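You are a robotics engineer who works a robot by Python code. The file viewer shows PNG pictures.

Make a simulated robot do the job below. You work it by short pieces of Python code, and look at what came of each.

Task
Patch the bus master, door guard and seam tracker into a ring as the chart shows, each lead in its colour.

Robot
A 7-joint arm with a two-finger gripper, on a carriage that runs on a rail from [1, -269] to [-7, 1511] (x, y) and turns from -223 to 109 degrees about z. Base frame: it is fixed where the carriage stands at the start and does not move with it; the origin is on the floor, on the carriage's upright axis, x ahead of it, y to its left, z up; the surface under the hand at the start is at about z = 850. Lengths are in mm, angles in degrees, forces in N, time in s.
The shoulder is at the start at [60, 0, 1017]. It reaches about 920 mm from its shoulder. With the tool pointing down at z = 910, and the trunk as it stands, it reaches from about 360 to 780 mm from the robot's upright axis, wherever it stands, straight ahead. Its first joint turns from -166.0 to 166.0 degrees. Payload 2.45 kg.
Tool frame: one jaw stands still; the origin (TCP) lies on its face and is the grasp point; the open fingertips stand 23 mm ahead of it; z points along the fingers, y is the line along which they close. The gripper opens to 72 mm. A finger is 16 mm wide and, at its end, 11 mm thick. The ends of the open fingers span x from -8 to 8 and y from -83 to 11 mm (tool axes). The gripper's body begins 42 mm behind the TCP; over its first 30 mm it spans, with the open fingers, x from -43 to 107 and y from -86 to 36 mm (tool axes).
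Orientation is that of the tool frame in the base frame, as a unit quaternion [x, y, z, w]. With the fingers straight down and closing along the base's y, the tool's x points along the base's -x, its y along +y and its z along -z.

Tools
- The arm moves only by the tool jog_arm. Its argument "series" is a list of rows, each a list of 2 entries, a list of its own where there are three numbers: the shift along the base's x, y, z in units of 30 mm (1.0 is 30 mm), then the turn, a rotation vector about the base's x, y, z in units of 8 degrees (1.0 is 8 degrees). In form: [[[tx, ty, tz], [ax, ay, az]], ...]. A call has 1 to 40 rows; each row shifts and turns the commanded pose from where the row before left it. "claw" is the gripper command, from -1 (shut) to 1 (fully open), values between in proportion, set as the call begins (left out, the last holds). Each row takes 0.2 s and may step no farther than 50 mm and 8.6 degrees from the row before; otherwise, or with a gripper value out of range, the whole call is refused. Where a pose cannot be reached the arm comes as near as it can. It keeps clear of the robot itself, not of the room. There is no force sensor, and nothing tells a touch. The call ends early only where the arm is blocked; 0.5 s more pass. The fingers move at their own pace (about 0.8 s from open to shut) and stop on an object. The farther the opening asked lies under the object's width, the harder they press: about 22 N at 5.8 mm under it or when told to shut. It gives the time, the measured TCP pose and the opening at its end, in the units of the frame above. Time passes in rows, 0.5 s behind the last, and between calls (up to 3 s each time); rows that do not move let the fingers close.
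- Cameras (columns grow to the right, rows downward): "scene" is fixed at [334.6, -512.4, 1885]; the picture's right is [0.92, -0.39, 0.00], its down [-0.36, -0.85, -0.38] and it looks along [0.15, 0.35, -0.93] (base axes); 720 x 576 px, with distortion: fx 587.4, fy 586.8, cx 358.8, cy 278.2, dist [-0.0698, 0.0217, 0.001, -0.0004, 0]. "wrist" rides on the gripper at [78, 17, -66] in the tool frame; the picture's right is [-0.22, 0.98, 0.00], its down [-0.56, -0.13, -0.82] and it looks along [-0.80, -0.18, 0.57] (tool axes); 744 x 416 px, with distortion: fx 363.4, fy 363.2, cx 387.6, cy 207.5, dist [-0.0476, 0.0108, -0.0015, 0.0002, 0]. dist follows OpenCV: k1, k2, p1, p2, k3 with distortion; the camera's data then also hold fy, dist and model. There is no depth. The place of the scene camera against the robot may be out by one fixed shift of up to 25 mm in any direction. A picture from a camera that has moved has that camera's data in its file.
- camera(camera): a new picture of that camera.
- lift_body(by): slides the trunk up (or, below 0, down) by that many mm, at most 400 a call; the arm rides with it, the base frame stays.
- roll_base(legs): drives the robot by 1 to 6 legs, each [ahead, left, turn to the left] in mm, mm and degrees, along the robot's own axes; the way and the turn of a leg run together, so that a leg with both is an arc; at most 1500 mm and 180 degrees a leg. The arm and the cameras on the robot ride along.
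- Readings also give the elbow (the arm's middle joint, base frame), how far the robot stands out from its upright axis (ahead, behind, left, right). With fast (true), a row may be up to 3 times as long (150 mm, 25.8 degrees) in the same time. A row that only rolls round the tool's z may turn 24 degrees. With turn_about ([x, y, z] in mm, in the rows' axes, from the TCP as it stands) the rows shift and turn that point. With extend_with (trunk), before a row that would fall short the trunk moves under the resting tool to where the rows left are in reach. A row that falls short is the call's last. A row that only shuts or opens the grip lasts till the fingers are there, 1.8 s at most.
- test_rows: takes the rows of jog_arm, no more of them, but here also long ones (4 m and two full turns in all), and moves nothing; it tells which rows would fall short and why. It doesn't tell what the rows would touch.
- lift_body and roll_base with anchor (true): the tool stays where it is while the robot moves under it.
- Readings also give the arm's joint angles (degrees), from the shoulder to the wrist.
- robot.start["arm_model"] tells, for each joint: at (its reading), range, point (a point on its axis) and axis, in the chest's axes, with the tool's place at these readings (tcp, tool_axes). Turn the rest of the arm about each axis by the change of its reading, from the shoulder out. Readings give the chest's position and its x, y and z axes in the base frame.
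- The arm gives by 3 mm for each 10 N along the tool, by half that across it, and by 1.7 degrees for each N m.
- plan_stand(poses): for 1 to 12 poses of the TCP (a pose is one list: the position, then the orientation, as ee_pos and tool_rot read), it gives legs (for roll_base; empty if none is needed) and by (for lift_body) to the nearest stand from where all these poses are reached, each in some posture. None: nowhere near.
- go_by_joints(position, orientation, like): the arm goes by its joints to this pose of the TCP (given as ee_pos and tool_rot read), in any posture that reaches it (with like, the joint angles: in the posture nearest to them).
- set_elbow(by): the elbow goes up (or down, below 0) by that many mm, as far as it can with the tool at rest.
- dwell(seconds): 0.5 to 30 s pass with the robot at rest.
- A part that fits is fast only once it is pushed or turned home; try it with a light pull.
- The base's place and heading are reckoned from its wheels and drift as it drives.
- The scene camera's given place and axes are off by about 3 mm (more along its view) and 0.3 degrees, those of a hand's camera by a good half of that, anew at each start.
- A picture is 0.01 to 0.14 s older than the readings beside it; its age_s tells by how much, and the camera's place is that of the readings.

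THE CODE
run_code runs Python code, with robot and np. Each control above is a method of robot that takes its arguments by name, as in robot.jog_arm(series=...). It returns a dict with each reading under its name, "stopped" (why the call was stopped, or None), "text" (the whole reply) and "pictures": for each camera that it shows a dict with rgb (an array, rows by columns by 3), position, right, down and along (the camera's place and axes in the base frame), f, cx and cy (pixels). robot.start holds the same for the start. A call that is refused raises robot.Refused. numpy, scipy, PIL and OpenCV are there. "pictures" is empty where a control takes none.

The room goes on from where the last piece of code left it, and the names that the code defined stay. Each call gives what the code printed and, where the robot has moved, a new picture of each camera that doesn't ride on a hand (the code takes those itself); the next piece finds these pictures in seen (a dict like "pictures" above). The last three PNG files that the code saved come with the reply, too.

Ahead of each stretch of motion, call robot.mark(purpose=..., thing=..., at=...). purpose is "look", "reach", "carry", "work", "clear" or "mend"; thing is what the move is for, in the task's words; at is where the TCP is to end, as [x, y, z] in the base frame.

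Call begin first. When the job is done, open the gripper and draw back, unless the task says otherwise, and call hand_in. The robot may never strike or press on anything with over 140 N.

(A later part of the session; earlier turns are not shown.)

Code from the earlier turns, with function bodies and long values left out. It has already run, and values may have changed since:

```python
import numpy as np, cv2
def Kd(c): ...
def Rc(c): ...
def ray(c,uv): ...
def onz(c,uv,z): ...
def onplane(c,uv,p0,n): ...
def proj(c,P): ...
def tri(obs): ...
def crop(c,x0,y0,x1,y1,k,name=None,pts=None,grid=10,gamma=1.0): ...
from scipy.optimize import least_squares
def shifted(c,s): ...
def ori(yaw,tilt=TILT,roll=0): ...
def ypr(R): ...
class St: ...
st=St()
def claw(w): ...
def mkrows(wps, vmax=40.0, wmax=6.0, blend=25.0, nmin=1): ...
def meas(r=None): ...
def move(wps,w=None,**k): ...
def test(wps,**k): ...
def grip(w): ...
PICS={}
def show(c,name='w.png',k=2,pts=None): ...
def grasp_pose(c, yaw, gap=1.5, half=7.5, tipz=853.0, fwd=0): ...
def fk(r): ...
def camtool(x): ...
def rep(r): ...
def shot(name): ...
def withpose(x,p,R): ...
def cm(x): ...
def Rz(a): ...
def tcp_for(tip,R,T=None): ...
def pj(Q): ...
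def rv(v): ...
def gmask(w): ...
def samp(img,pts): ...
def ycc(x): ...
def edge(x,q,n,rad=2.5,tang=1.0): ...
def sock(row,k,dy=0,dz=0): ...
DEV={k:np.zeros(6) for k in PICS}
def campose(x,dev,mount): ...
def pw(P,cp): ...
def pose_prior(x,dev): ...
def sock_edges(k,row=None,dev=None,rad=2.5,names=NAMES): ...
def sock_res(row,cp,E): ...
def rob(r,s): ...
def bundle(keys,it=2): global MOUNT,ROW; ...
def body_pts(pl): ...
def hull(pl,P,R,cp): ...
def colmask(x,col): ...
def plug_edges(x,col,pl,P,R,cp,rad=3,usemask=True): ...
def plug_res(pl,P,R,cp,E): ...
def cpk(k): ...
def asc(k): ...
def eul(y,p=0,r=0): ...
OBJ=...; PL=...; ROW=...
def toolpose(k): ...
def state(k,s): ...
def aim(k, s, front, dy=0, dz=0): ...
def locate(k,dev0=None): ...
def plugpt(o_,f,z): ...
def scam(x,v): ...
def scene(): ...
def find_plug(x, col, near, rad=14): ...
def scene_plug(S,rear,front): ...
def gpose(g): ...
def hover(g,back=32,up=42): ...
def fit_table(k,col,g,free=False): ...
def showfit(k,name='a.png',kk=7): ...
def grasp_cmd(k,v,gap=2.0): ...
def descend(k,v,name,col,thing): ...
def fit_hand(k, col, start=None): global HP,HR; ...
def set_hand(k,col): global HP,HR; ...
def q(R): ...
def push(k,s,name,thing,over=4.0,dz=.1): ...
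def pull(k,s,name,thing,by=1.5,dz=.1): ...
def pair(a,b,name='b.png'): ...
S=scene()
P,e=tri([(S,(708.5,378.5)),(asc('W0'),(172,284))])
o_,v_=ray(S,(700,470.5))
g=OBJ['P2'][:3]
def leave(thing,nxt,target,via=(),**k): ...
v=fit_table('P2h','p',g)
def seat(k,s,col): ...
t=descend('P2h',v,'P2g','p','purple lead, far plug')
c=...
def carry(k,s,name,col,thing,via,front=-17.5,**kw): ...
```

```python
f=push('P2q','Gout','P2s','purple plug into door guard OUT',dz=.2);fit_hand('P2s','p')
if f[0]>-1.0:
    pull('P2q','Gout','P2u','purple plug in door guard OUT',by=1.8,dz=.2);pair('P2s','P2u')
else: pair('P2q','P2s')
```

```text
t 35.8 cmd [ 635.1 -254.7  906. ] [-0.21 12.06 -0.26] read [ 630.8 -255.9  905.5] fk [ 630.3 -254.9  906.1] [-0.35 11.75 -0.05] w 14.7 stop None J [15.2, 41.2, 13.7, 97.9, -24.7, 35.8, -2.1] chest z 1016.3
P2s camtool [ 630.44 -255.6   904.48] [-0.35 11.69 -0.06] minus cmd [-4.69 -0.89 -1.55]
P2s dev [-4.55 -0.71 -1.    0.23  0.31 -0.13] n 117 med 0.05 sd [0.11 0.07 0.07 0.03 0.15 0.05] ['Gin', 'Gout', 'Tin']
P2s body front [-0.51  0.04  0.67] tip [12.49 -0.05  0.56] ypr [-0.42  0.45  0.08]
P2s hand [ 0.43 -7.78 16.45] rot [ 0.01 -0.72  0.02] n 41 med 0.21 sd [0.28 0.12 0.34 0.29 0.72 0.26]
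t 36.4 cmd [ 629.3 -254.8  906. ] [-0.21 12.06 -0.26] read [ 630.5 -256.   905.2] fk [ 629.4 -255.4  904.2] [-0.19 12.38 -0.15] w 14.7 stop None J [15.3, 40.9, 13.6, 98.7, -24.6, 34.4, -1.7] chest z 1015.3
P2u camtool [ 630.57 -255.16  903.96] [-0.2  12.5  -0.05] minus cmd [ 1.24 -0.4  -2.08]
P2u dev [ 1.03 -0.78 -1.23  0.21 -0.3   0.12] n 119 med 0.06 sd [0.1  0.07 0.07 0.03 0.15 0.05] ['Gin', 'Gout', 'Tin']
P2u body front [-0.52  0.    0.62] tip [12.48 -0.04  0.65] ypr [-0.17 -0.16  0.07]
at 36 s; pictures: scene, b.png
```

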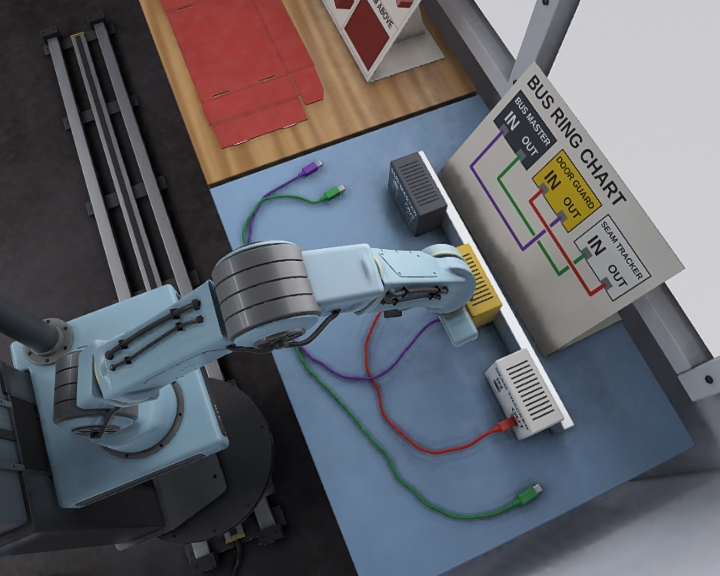

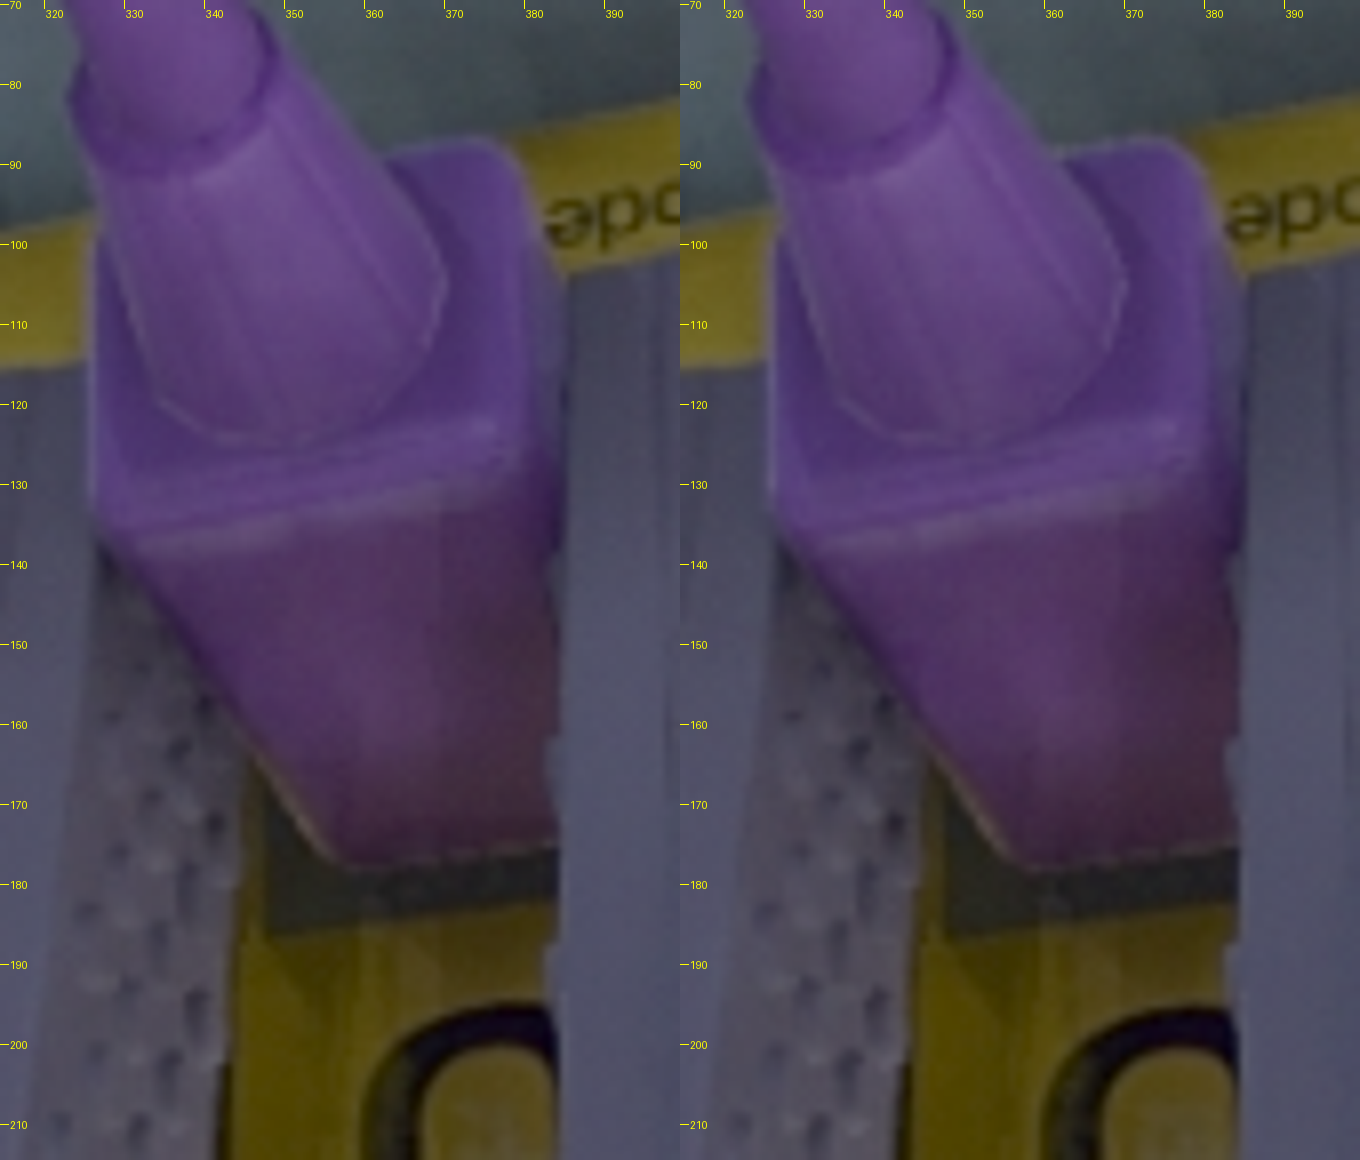

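```python
def stretch(k,x0,y0,x1,y1,kk,name,lo,hi):
    x=dict(PICS[k]);x['rgb']=np.clip((PICS[k]['rgb'].astype(float)-lo)*255/(hi-lo),0,255).astype(np.uint8);crop(x,x0,y0,x1,y1,kk,name,grid=20)
stretch('P2h',0,190,200,350,6,'a.png',50,160);stretch('W0',0,140,260,340,5,'b.png',50,190)
S=scene();print([onz(S,uv,z).round(0) for uv,z in [((519,468),965),((541,457),965)]])
for uv in [(640,478.5),(700,470.5),(718,468.3)]:
    o_,v_=ray(S,uv);print(v_[1]/v_[0])
stretch('R2p',230,220,400,340,7,'c.png',60,170)
```

```text
[array([ 600., -542.,  965.]), array([ 638., -541.,  965.])]
-0.2948319405939729
-0.29641453034872806
-0.29743282731951287
at 36 s; pictures: a.png, b.png, c.png
```

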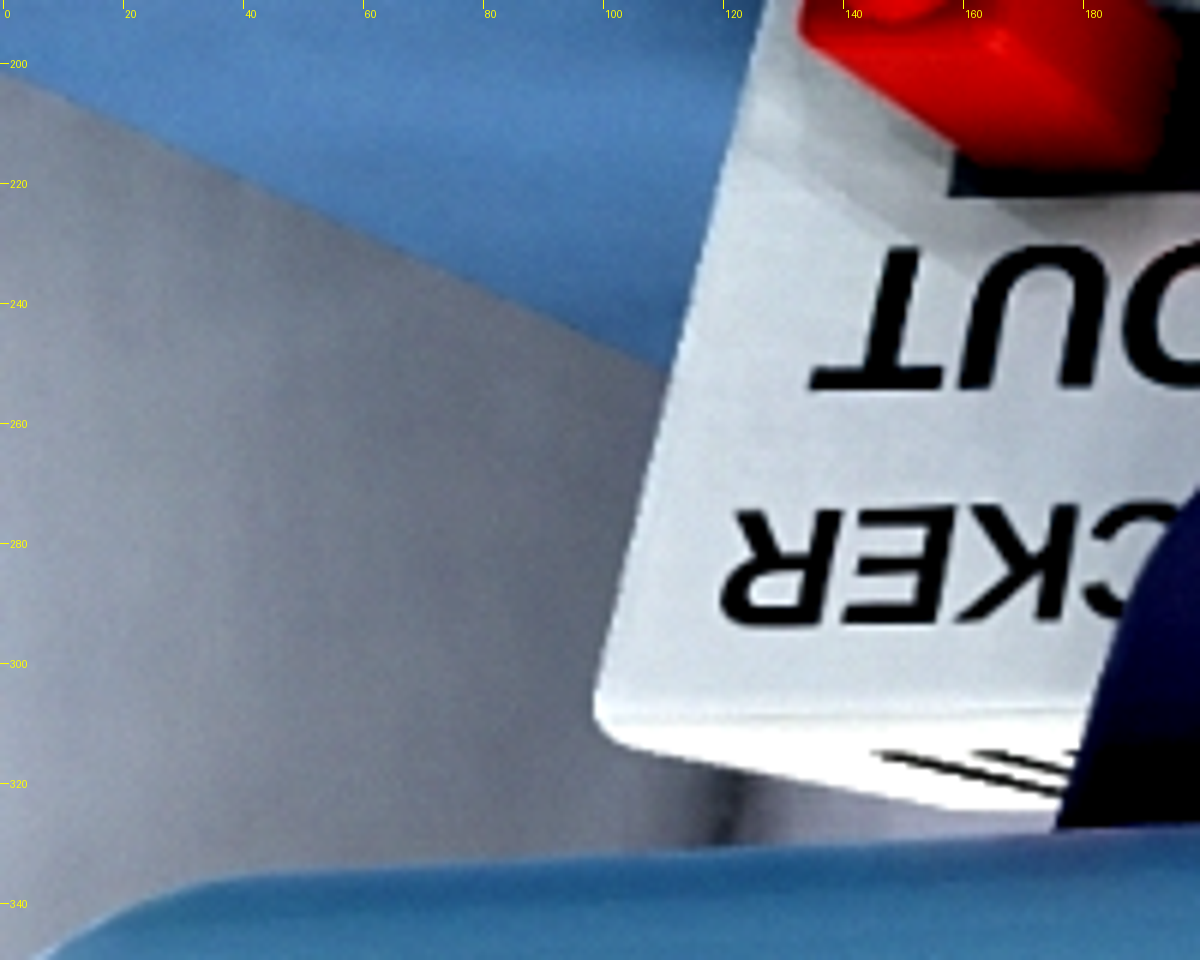

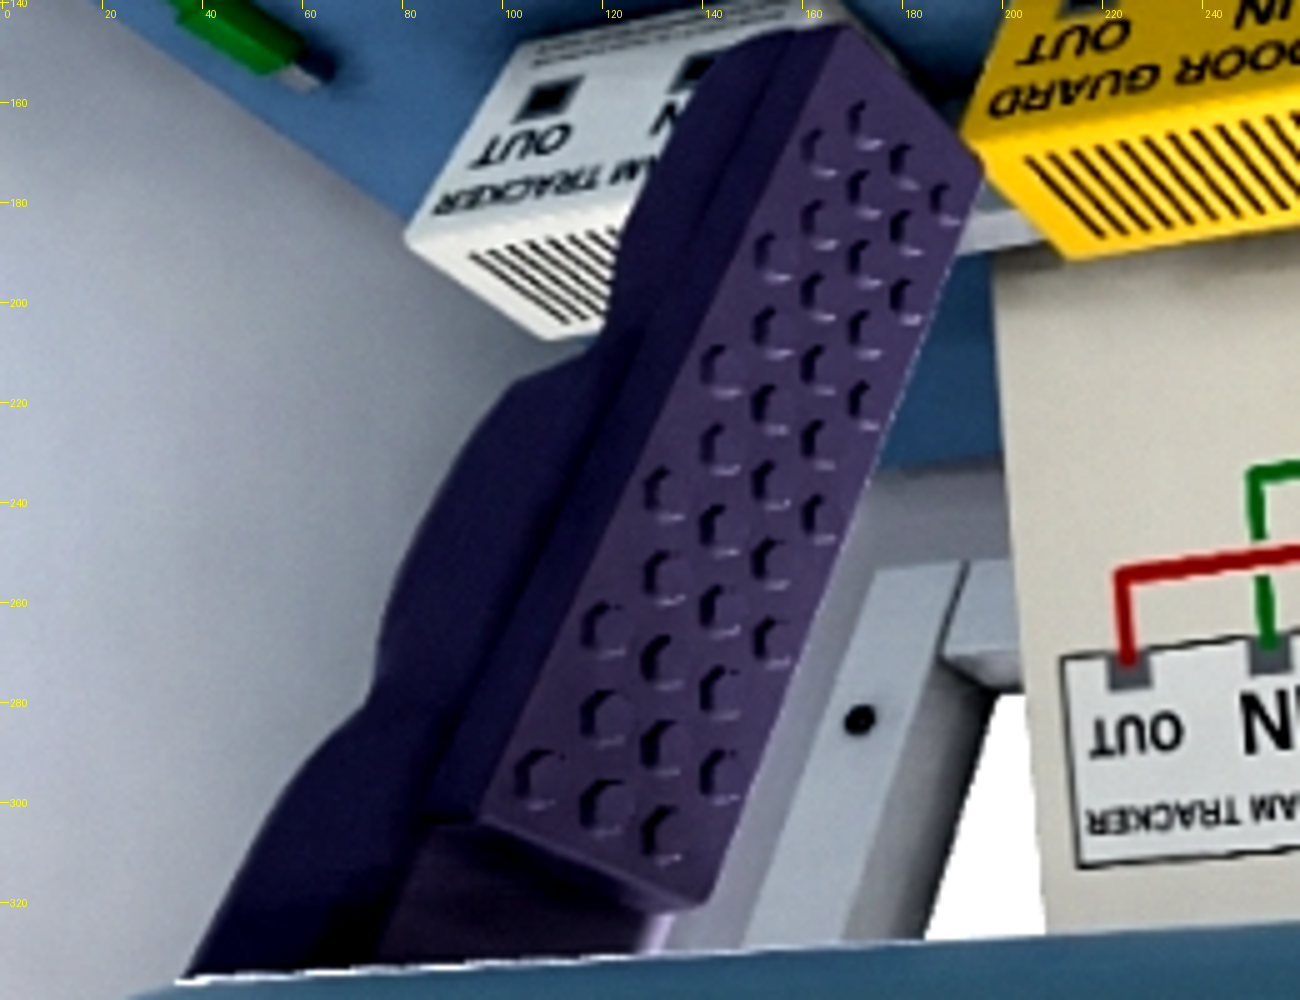

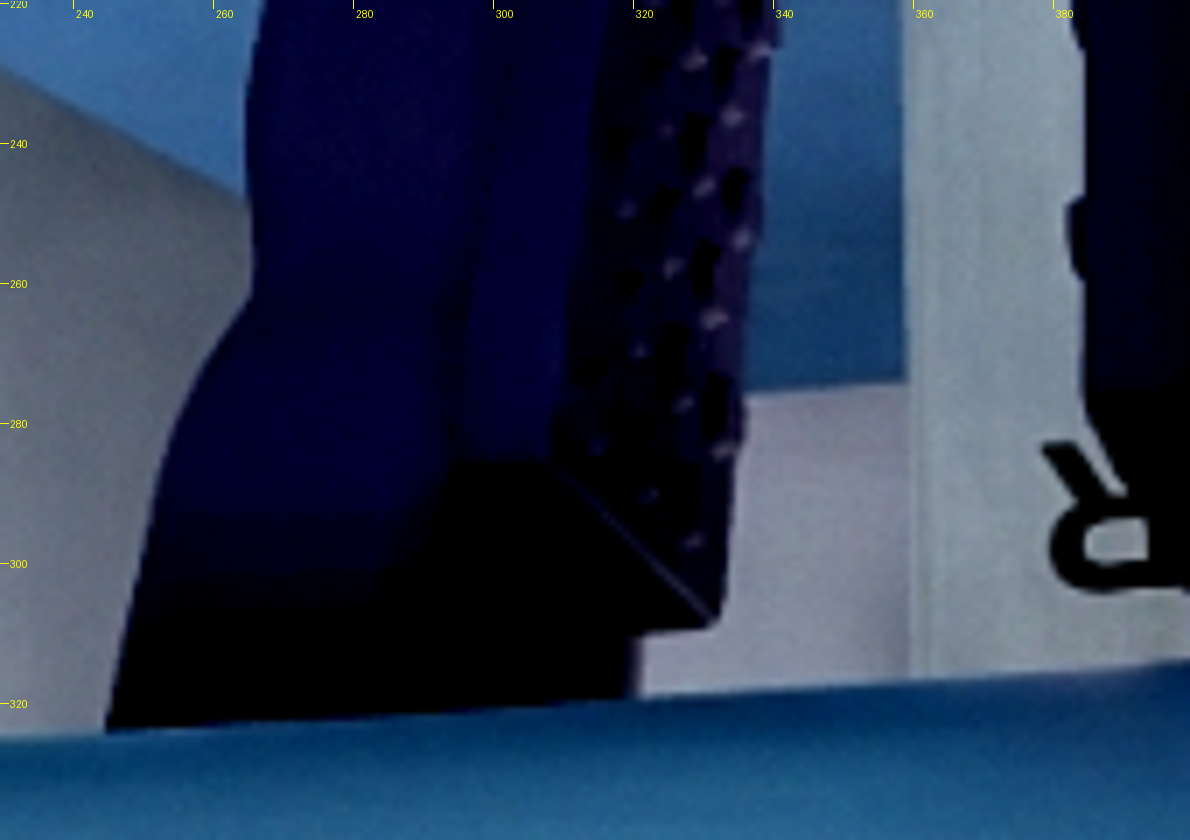

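```python
o1,v1=ray(S,(700,470.5));o2,v2=ray(asc('P2h'),(120.5,325))
t=np.linalg.solve(np.c_[v1[:2],-v2[:2]],(o2-o1)[:2]);print('corner',(o1+t[0]*v1)[:2])
DEV['R2q'];g=fit_table('R2q','g',OBJ['G2']);g=fit_table('R2u','g',g)[:3]
gp,gR=gpose(g);hp,_=hover(g)
for p in (gp,hp): print(p.round(1),[(p+gR@np.array(v)).round(0).tolist() for v in [(25,-86,-42),(25,-86,-72),(-25,-86,-42)]])
test([(st.p+[-9,1.5,36],st.R),((585,-330,950),ori(1)),((580,-500,948),ori(5)),(hp,gR),(gp,gR)])
```

```text
corner [ 986.88664384 -696.89919052]
R2q plug [ 619.56 -589.43    7.79    0.04    0.11   -0.2 ] n 102 med 0.19
R2u plug [ 619.41 -589.36    7.46    0.09    0.11    0.05] n 111 med 0.13
[ 613.7 -580.3  878.1] [[592.0, -670.0, 914.0], [586.0, -671.0, 943.0], [640.0, -664.0, 924.0]]
[ 582.  -584.5  920.1] [[560.0, -674.0, 956.0], [554.0, -675.0, 985.0], [609.0, -668.0, 966.0]]
every row is in reach
at 36 s; pictures: scene
```

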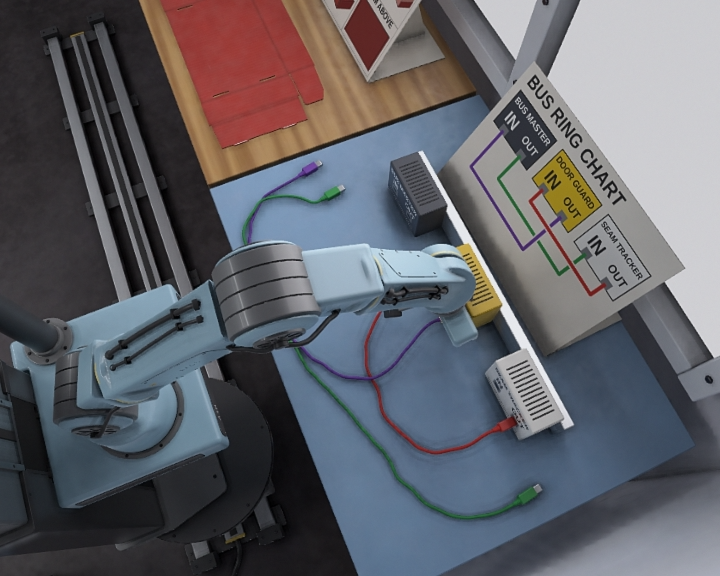

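```python
leave('purple plug in door guard OUT','green lead, far plug',g,via=[((585,-490,944),ori(5))],vmax=42)
c=shot('G2h');c['w']=32;locate('G2h',np.array([-.5,-.4,0,.1,-.1,.15]));show(c)
v=fit_table('G2h','g',g);showfit('G2h');seat('G2h','Tout','r')
```

```text
t 37.2 cmd [ 629.3 -254.8  906. ] [-0.21 12.06 -0.26] read [ 628.  -255.6  904.6] fk [ 627.5 -254.4  905.1] [-0.1  12.09  0.12] w 31.8 stop None J [15.5, 40.8, 13.9, 98.8, -24.4, 34.8, -2.1] chest z 1015.4
t 39.9 cmd [ 582.  -584.5  920.1] [ 7.46 12.    0.  ] read [ 579.8 -587.4  919.6] fk [ 580.7 -585.5  919.4] [ 7.45 12.35  0.22] w 31.8 stop None J [51.0, 51.4, 22.1, 75.0, -25.8, 55.5, -53.5] chest z 1015.4
G2h camtool [ 579.93 -585.39  918.75] [ 7.53 12.22  0.17] minus cmd [-2.04 -0.92 -1.39]
G2h dev [-0.48 -1.52 -0.33  0.23 -0.13 -0.  ] n 41 med 0.09 sd [0.56 0.21 0.36 0.12 0.18 0.13] ['Tin', 'Tout']
G2h plug [ 619.83 -589.84    8.25   -0.1     0.13    0.1 ] n 35 med 0.3
G2h Tout seat (front, y, z; turn) [ 0.45  0.04  0.17  0.53  0.47 -0.24] n 81 sd 0.35
at 40 s; pictures: scene, w.png, a.png
```

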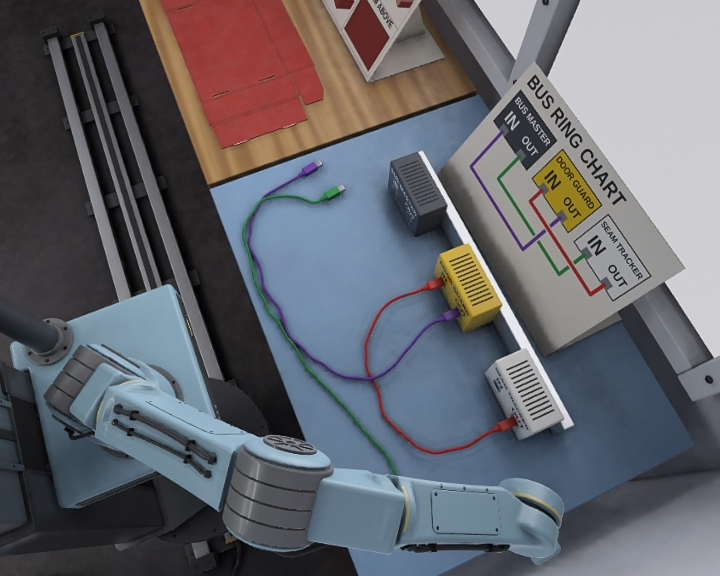

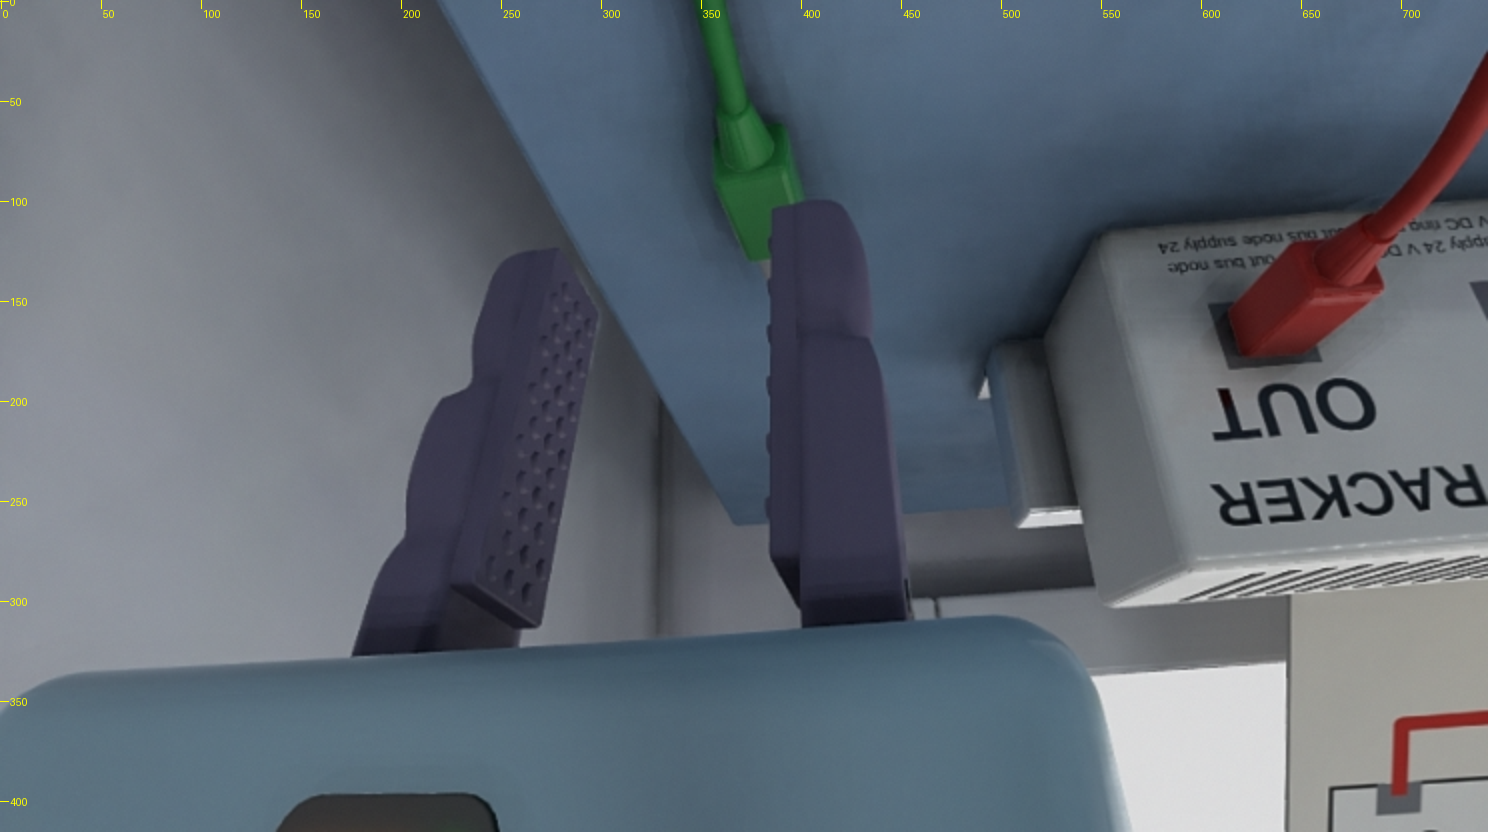

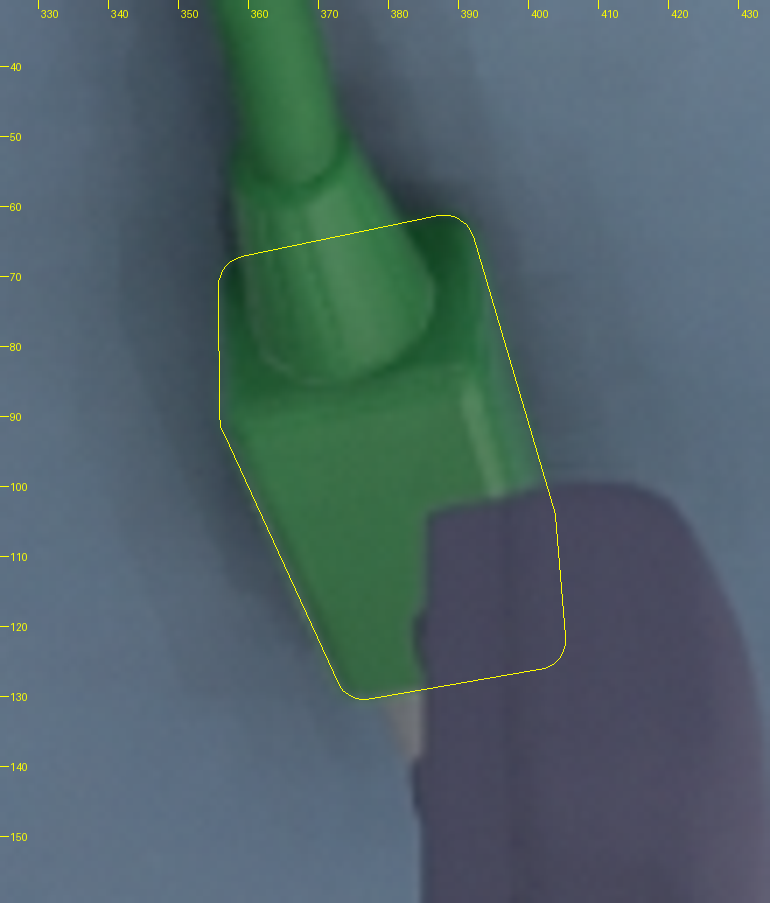

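```python
v=np.r_[(v[:3]+g)/2,.3,0,0]
t=descend('G2h',v,'G2g','g','green lead, far plug')
if abs(t[0])<3 and -13<t[1]<-7 and 15.5<t[2]<19.5:
    grip(0);c=shot('G2c');c['w']=st.last['gripper_width'];set_hand('G2c','g');showfit('G2c')
else: show(PICS['G2g'])
```

```text
t 41.4 cmd [ 615.2 -579.   878.2] [ 7.85 11.83 -0.21] read [ 613.8 -579.9  877.6] fk [ 613.7 -579.9  877.8] [ 7.96 12.02 -0.22] w 31.8 stop None J [47.5, 57.7, 21.6, 69.1, -28.0, 54.8, -51.1] chest z 1014.9
G2g camtool [ 614.14 -579.86  876.13] [ 8.07 11.89 -0.18] minus cmd [-1.02 -0.89 -2.03]
G2g plug [ 618.7  -590.45    7.49    0.27   -0.21    0.1 ] n 64 med 0.11
in tool [  1.   -10.42  17.32] yaw diff -0.36
t 42.2 cmd [ 615.2 -579.   878.2] [ 7.85 11.83 -0.21] read [ 613.7 -580.1  877.8] fk [ 613.6 -579.9  877.9] [ 7.96 12.02 -0.22] w 14.6 stop None J [47.5, 57.7, 21.6, 69.1, -28.0, 54.8, -51.1] chest z 1014.9
G2c camtool [ 614.06 -580.    876.28] [ 8.06 11.91 -0.2 ] minus cmd [-1.1  -1.03 -1.88]
G2c hand [ 0.9  -7.72 17.8 ] rot [ 0.02 -1.32 -0.29] n 61 med 0.21 sd [0.27 0.11 0.33 0.29 0.8  0.23]
HP [ 0.83 -7.71 18.23]
at 42 s; pictures: scene, a.png
```

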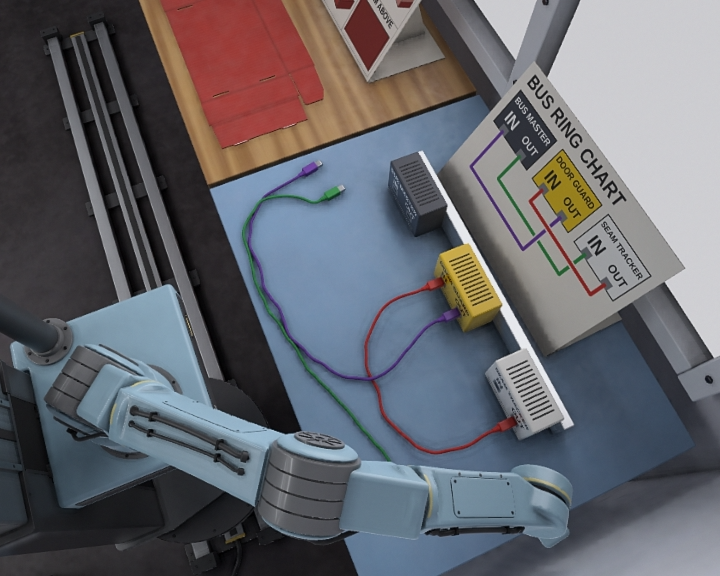

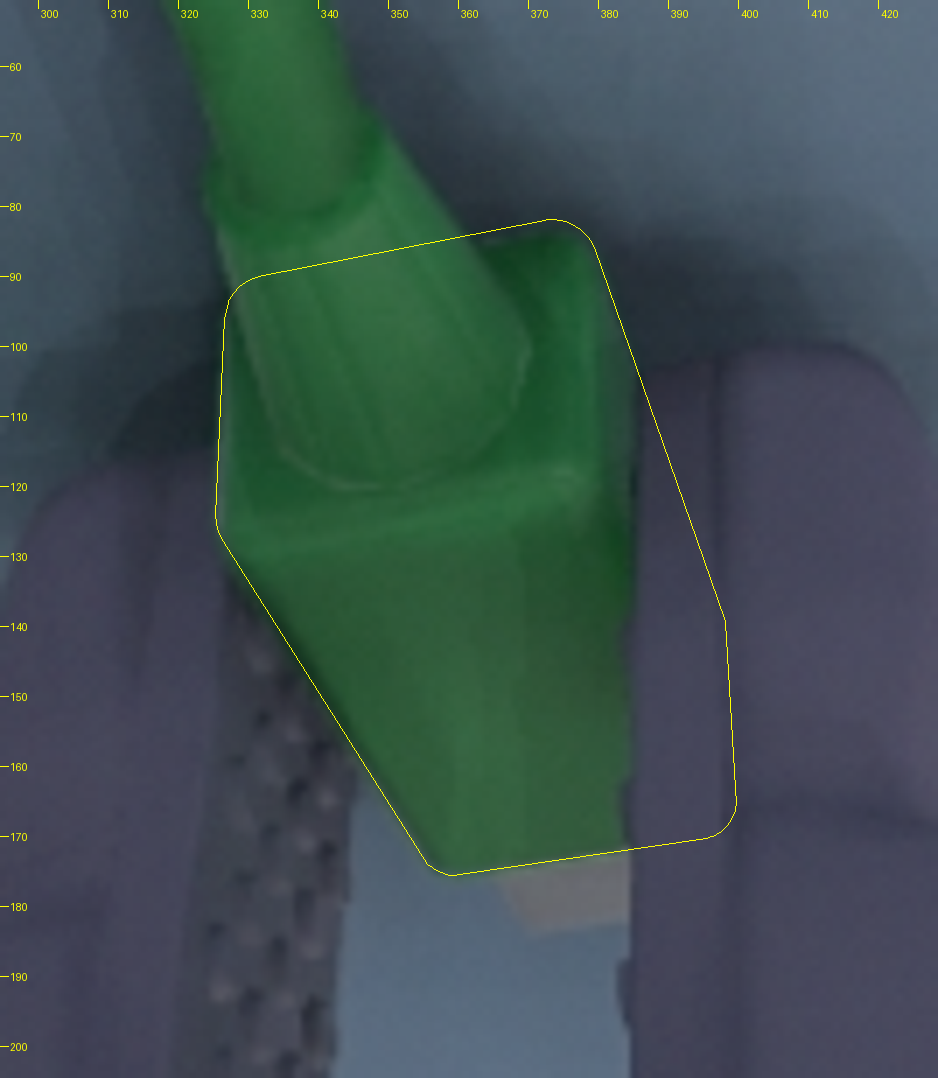

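```python
DEV['x']=np.array([-.3,-.5,-.6,.1,-.1,.15])
carry('x','Tin','G2q','g','green lead to seam tracker IN',[(st.p+[-3,2,30],ori(7)),((588,-535,945),ori(4)),((584,-435,945),ori(1))],blend=24)
```

```text
t 44.9 cmd [ 615.1 -401.3  907.2] [-0.29 10.58 -0.2 ] read [ 613.3 -401.9  908. ] fk [ 613.5 -401.4  907.4] [-0.09 10.72 -0.  ] w 14.6 stop None J [32.2, 43.6, 16.9, 92.6, -24.1, 41.4, -21.3] chest z 1014.8
G2q camtool [ 613.91 -402.    906.08] [-0.08 10.74  0.02] minus cmd [-1.17 -0.69 -1.14]
G2q dev [-0.27 -0.51 -0.51  0.23 -0.09  0.12] n 49 med 0.08 sd [0.35 0.12 0.2  0.1  0.18 0.16] ['Tin', 'Tout']
G2q hand [ 0.01 -7.8  18.32] rot [ 0.03 -0.6   0.06] n 69 med 0.7 sd [0.28 0.12 0.33 0.29 0.59 0.27]
G2q body front [-17.47   0.02   0.57] tip [-4.47  0.01  0.57] ypr [-0.03  0.01  0.13]
at 45 s; pictures: scene, w.png, b.png
```

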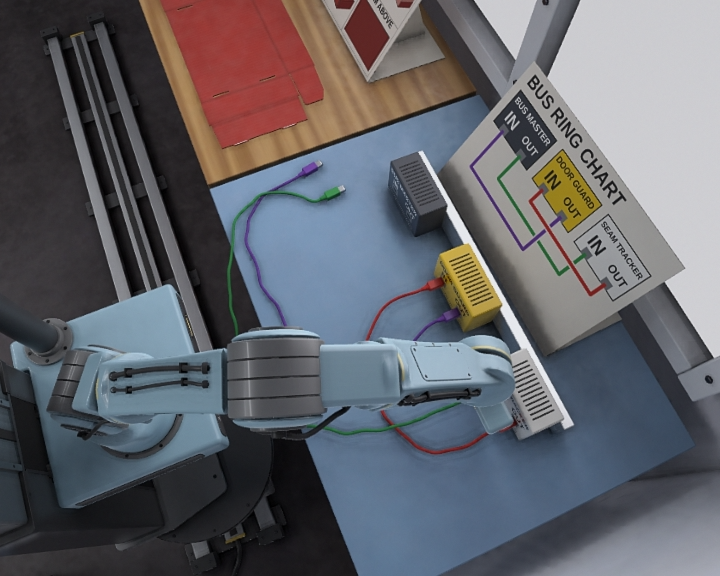

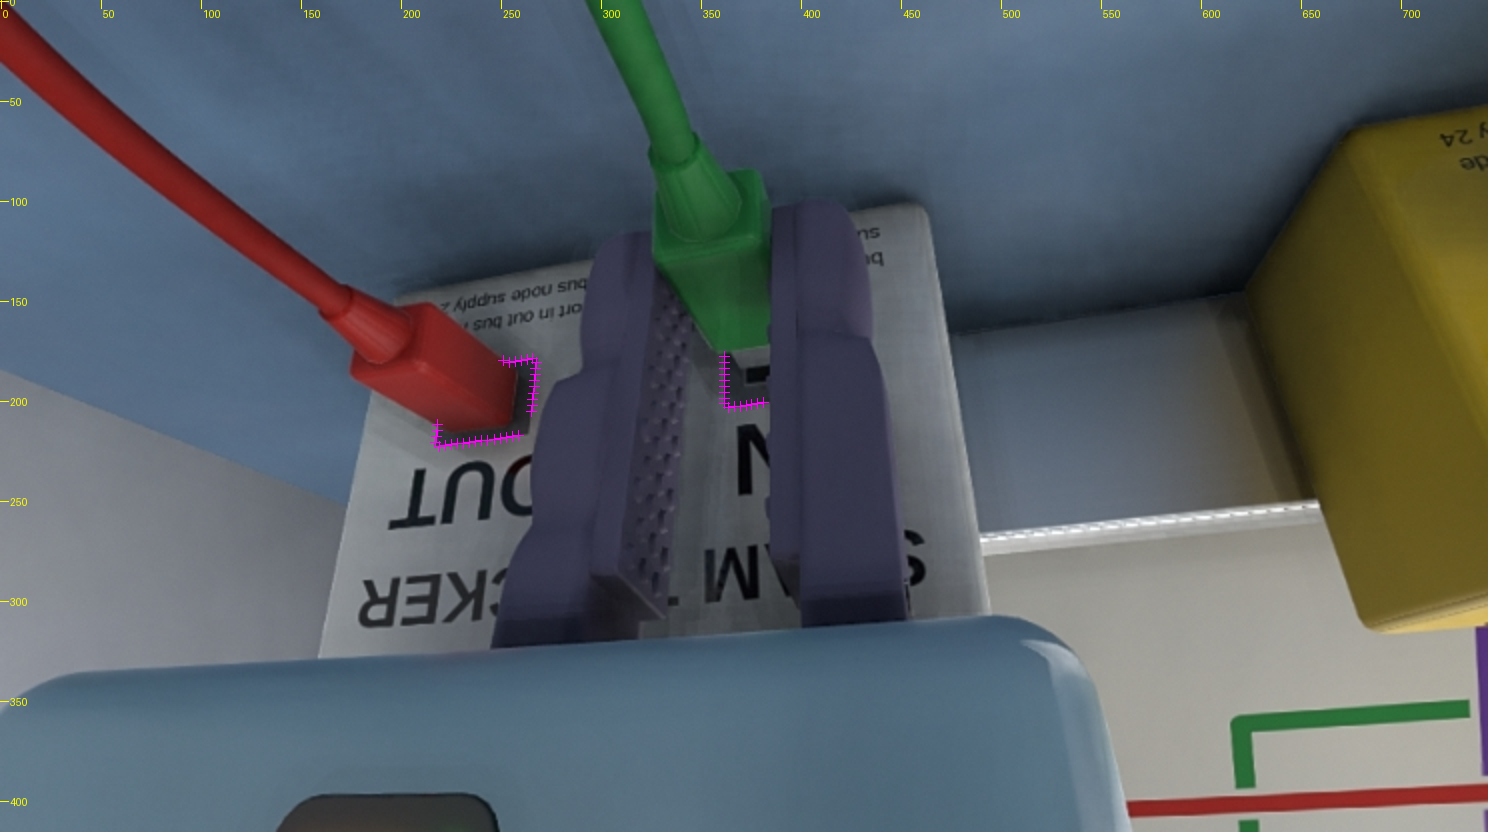

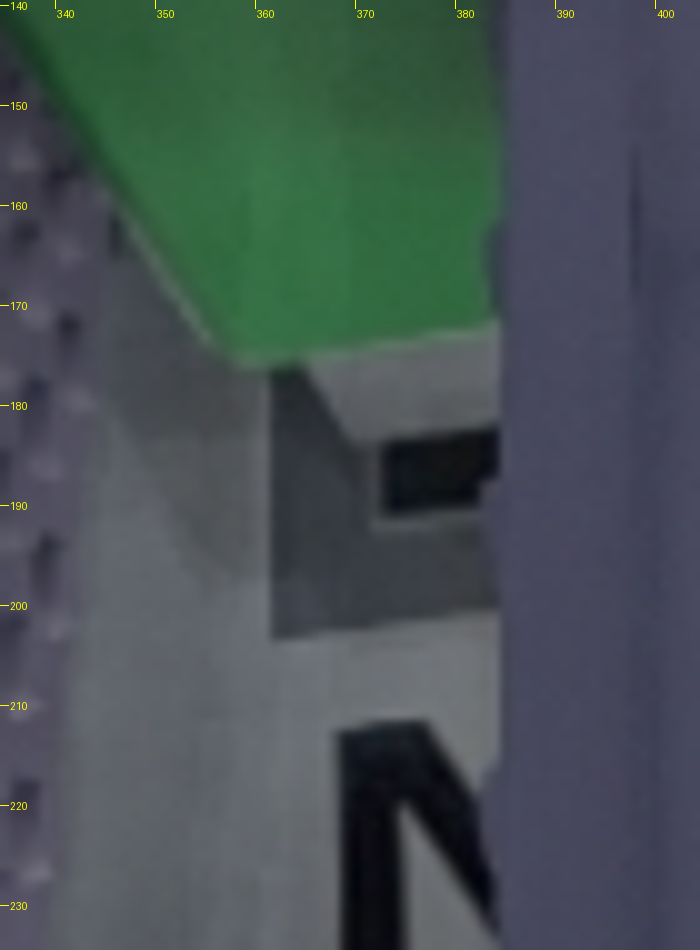

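```python
f=push('G2q','Tin','G2s','green plug into seam tracker IN',dz=.2);fit_hand('G2s','g')
if f[0]>-1.5:
    pull('G2q','Tin','G2u','green plug in seam tracker IN',by=1.6-min(0,f[0]+.3),dz=.2);pair('G2s','G2u')
else: pair('G2q','G2s')
```

```text
t 46.6 cmd [ 636.5 -401.1  906.8] [-0.26 10.59 -0.33] read [ 632.  -401.3  908.2] fk [ 633.  -401.2  907.3] [-0.12 10.23  0.24] w 14.6 stop None J [30.9, 45.8, 16.6, 88.0, -24.7, 44.8, -22.2] chest z 1015.8
G2s camtool [ 631.26 -401.75  906.52] [-0.09 10.34  0.21] minus cmd [-5.29 -0.62 -0.32]
G2s dev [-4.   -0.73 -0.66  0.38  0.24 -0.06] n 58 med 0.06 sd [0.33 0.12 0.19 0.1  0.18 0.15] ['Tin', 'Tout']
G2s body front [ 0.13 -0.2  -0.07] tip [13.13 -0.24 -0.15] ypr [-0.18  0.34  0.16]
G2s hand [ 0.8  -7.71 17.39] rot [-0.04 -1.29  0.08] n 55 med 0.21 sd [0.29 0.12 0.34 0.29 0.57 0.23]
t 47.2 cmd [ 630.9 -401.2  906.8] [-0.26 10.59 -0.33] read [ 631.7 -401.4  907.8] fk [ 630.  -403.2  907.2] [-0.06 10.97  0.06] w 14.6 stop None J [31.2, 45.4, 16.7, 88.8, -24.4, 43.4, -21.9] chest z 1015.4
G2u camtool [ 631.13 -401.58  905.3 ] [ 0.08 10.94  0.  ] minus cmd [ 0.18 -0.4  -1.54]
G2u dev [ 0.86 -0.51 -0.62  0.35 -0.29  0.27] n 54 med 0.08 sd [0.37 0.19 0.2  0.1  0.18 0.15] ['Tin', 'Tout']
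G2u body front [-0.39  0.08  0.13] tip [12.61  0.11  0.18] ypr [ 0.16 -0.2   0.12]
at 47 s; pictures: scene, b.png
```

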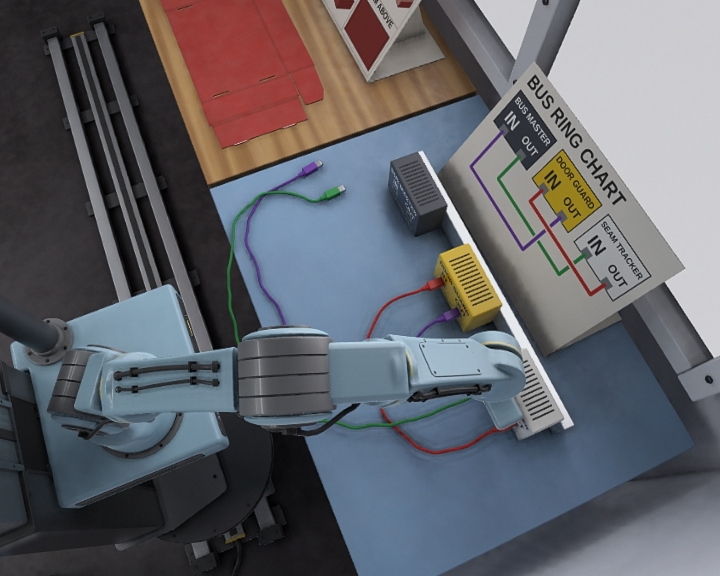

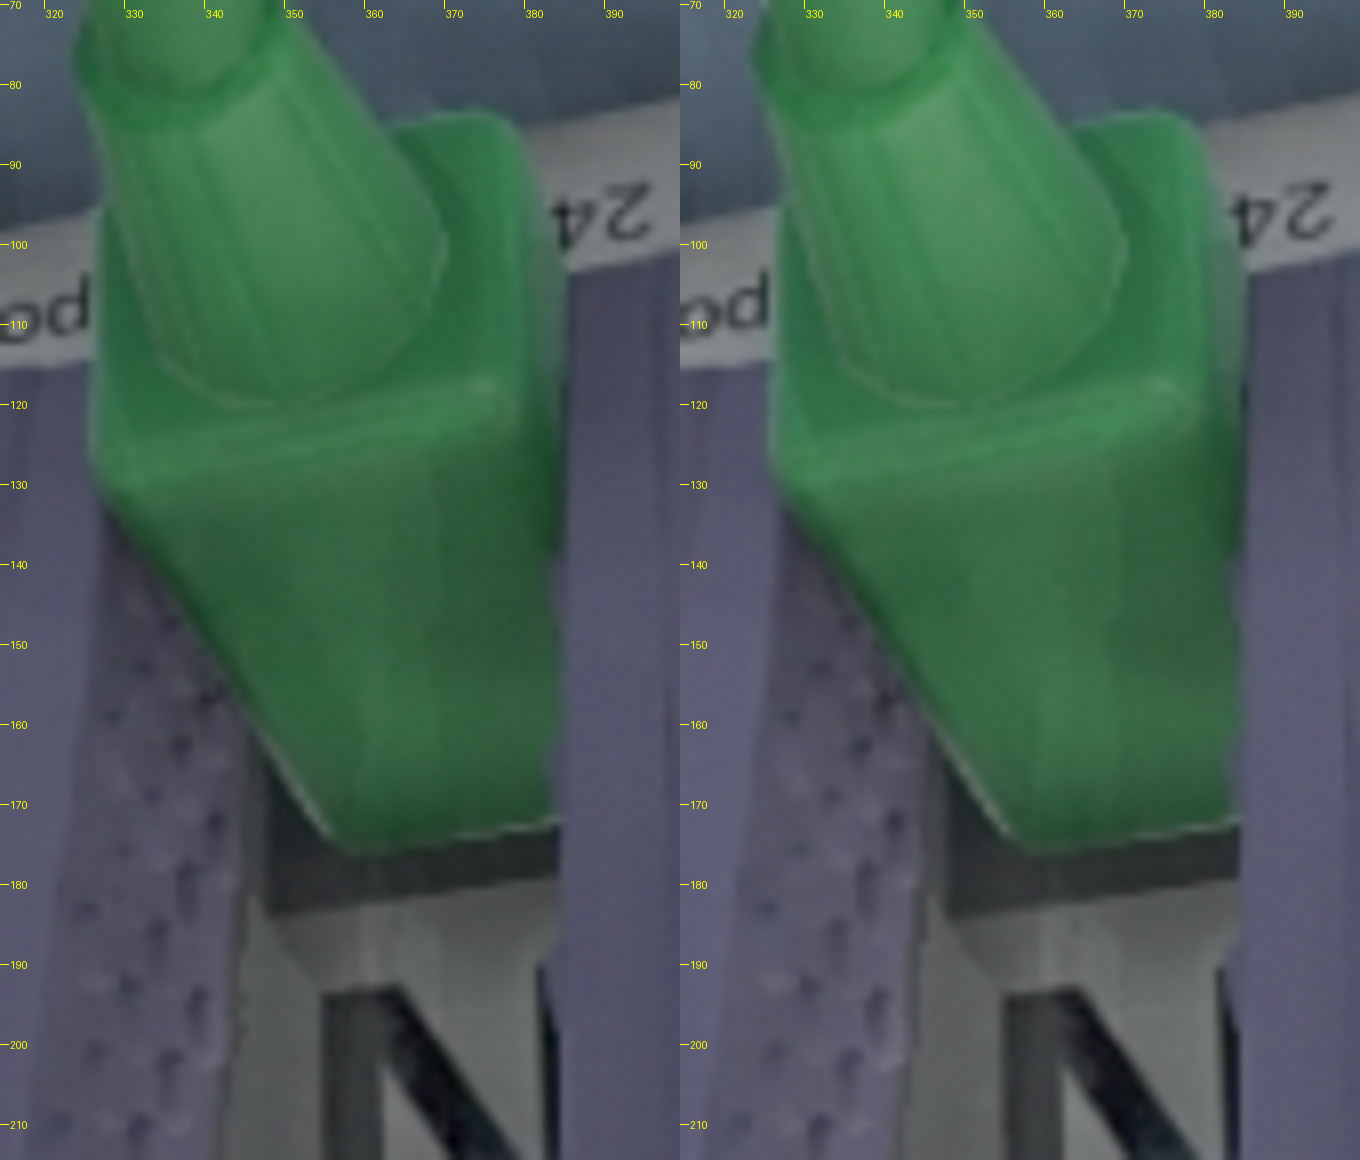

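```python
S=scene();crop(S,215,145,365,295,8,'a.png')
```

```text
at 47 s; pictures: a.png
```

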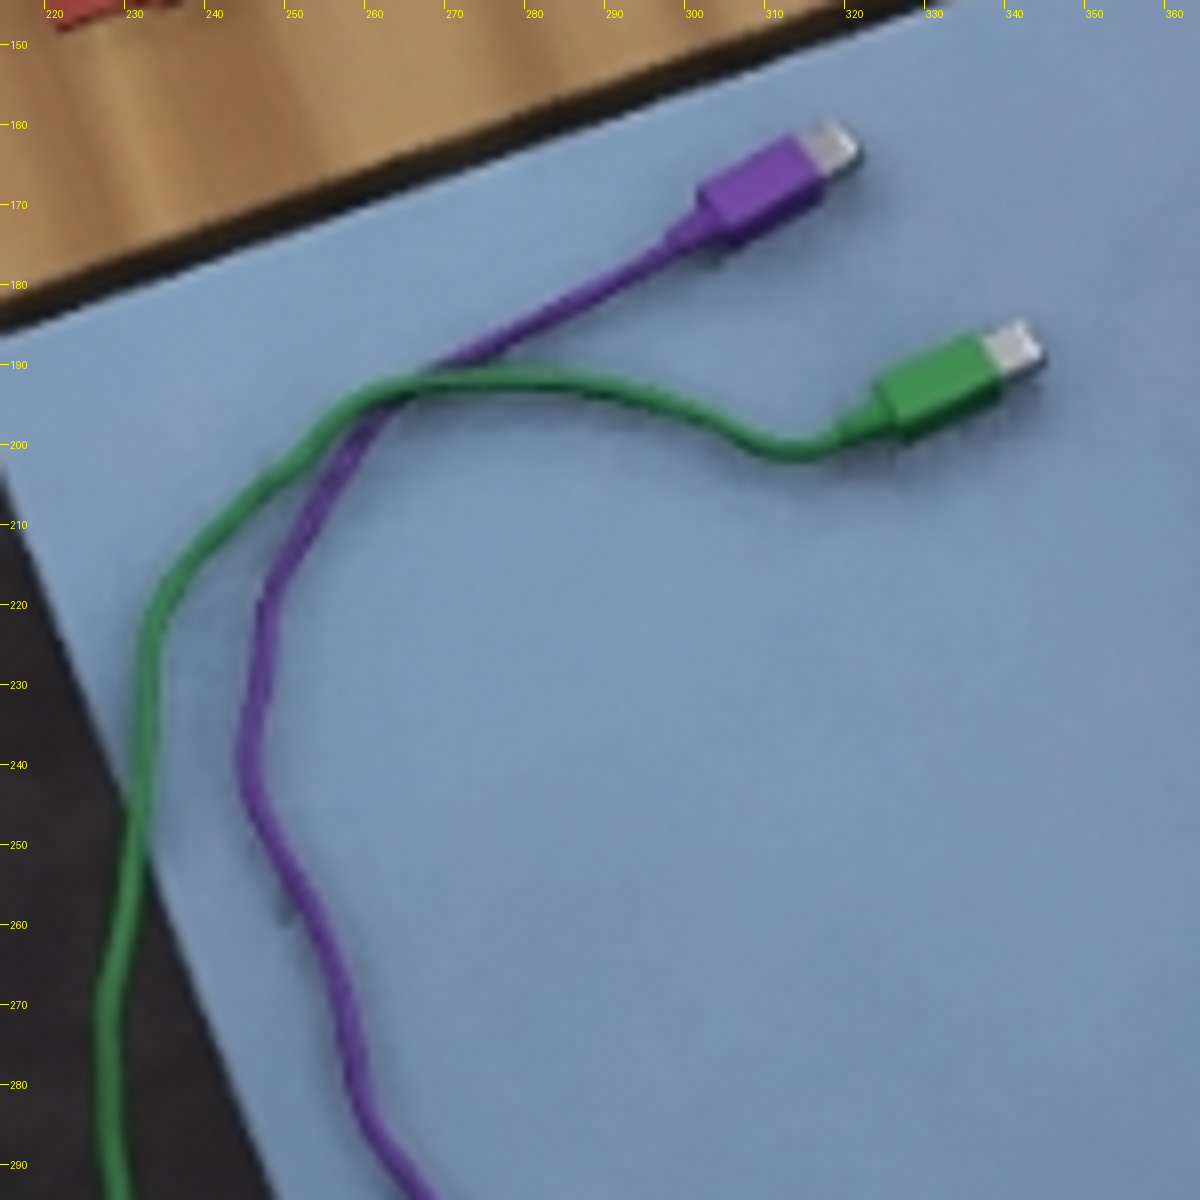

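```python
g=np.array(OBJ['G1'][:3]);via=[((540,-100,945),ori(4))]
test([(st.p+[-9,1.5,36],st.R),*via,hover(g),gpose(g),((634,-45,906),ori(0)),hover(OBJ['P1']),gpose(OBJ['P1'])])
leave('green plug in seam tracker IN','green lead, near plug',g,via=via,vmax=46)
c=shot('G1h');c['w']=32;locate('G1h',np.array([-.5,-.4,0,.1,-.1,.15]));show(c)
v=fit_table('G1h','g',g);showfit('G1h');seat('G1h','Gin','r')
```

```text
every row is in reach
t 48.0 cmd [ 630.9 -401.2  906.8] [-0.26 10.59 -0.33] read [ 629.3 -402.2  906.1] fk [ 628.8 -403.1  906.7] [-0.42 10.89 -0.38] w 32.0 stop None J [30.8, 45.2, 16.2, 89.2, -24.6, 43.0, -21.1] chest z 1015.4
t 51.3 cmd [497.8  70.7 920.1] [ 5.92 12.    0.  ] read [496.6  68.7 919.5] fk [495.9  68.7 919.3] [ 6.03 12.22 -0.16] w 32.0 stop None J [-29.6, 33.2, 5.6, 110.5, -27.8, 31.3, 36.8] chest z 1015.6
G1h camtool [495.91  70.37 917.87] [ 6.02 12.22 -0.23] minus cmd [-1.88 -0.32 -2.28]
G1h dev [-1.32 -1.12 -0.9  -0.19 -0.11  0.  ] n 73 med 0.09 sd [0.56 0.16 0.46 0.04 0.16 0.09] ['Gin', 'Gout', 'Min']
G1h plug [536.16  64.87   5.37   0.06  -0.06   0.03] n 56 med 0.19
G1h Gin seat (front, y, z; turn) [ 0.08 -0.03  0.07  0.23  1.2  -0.33] n 58 sd 0.37
at 51 s; pictures: scene, w.png, a.png
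```

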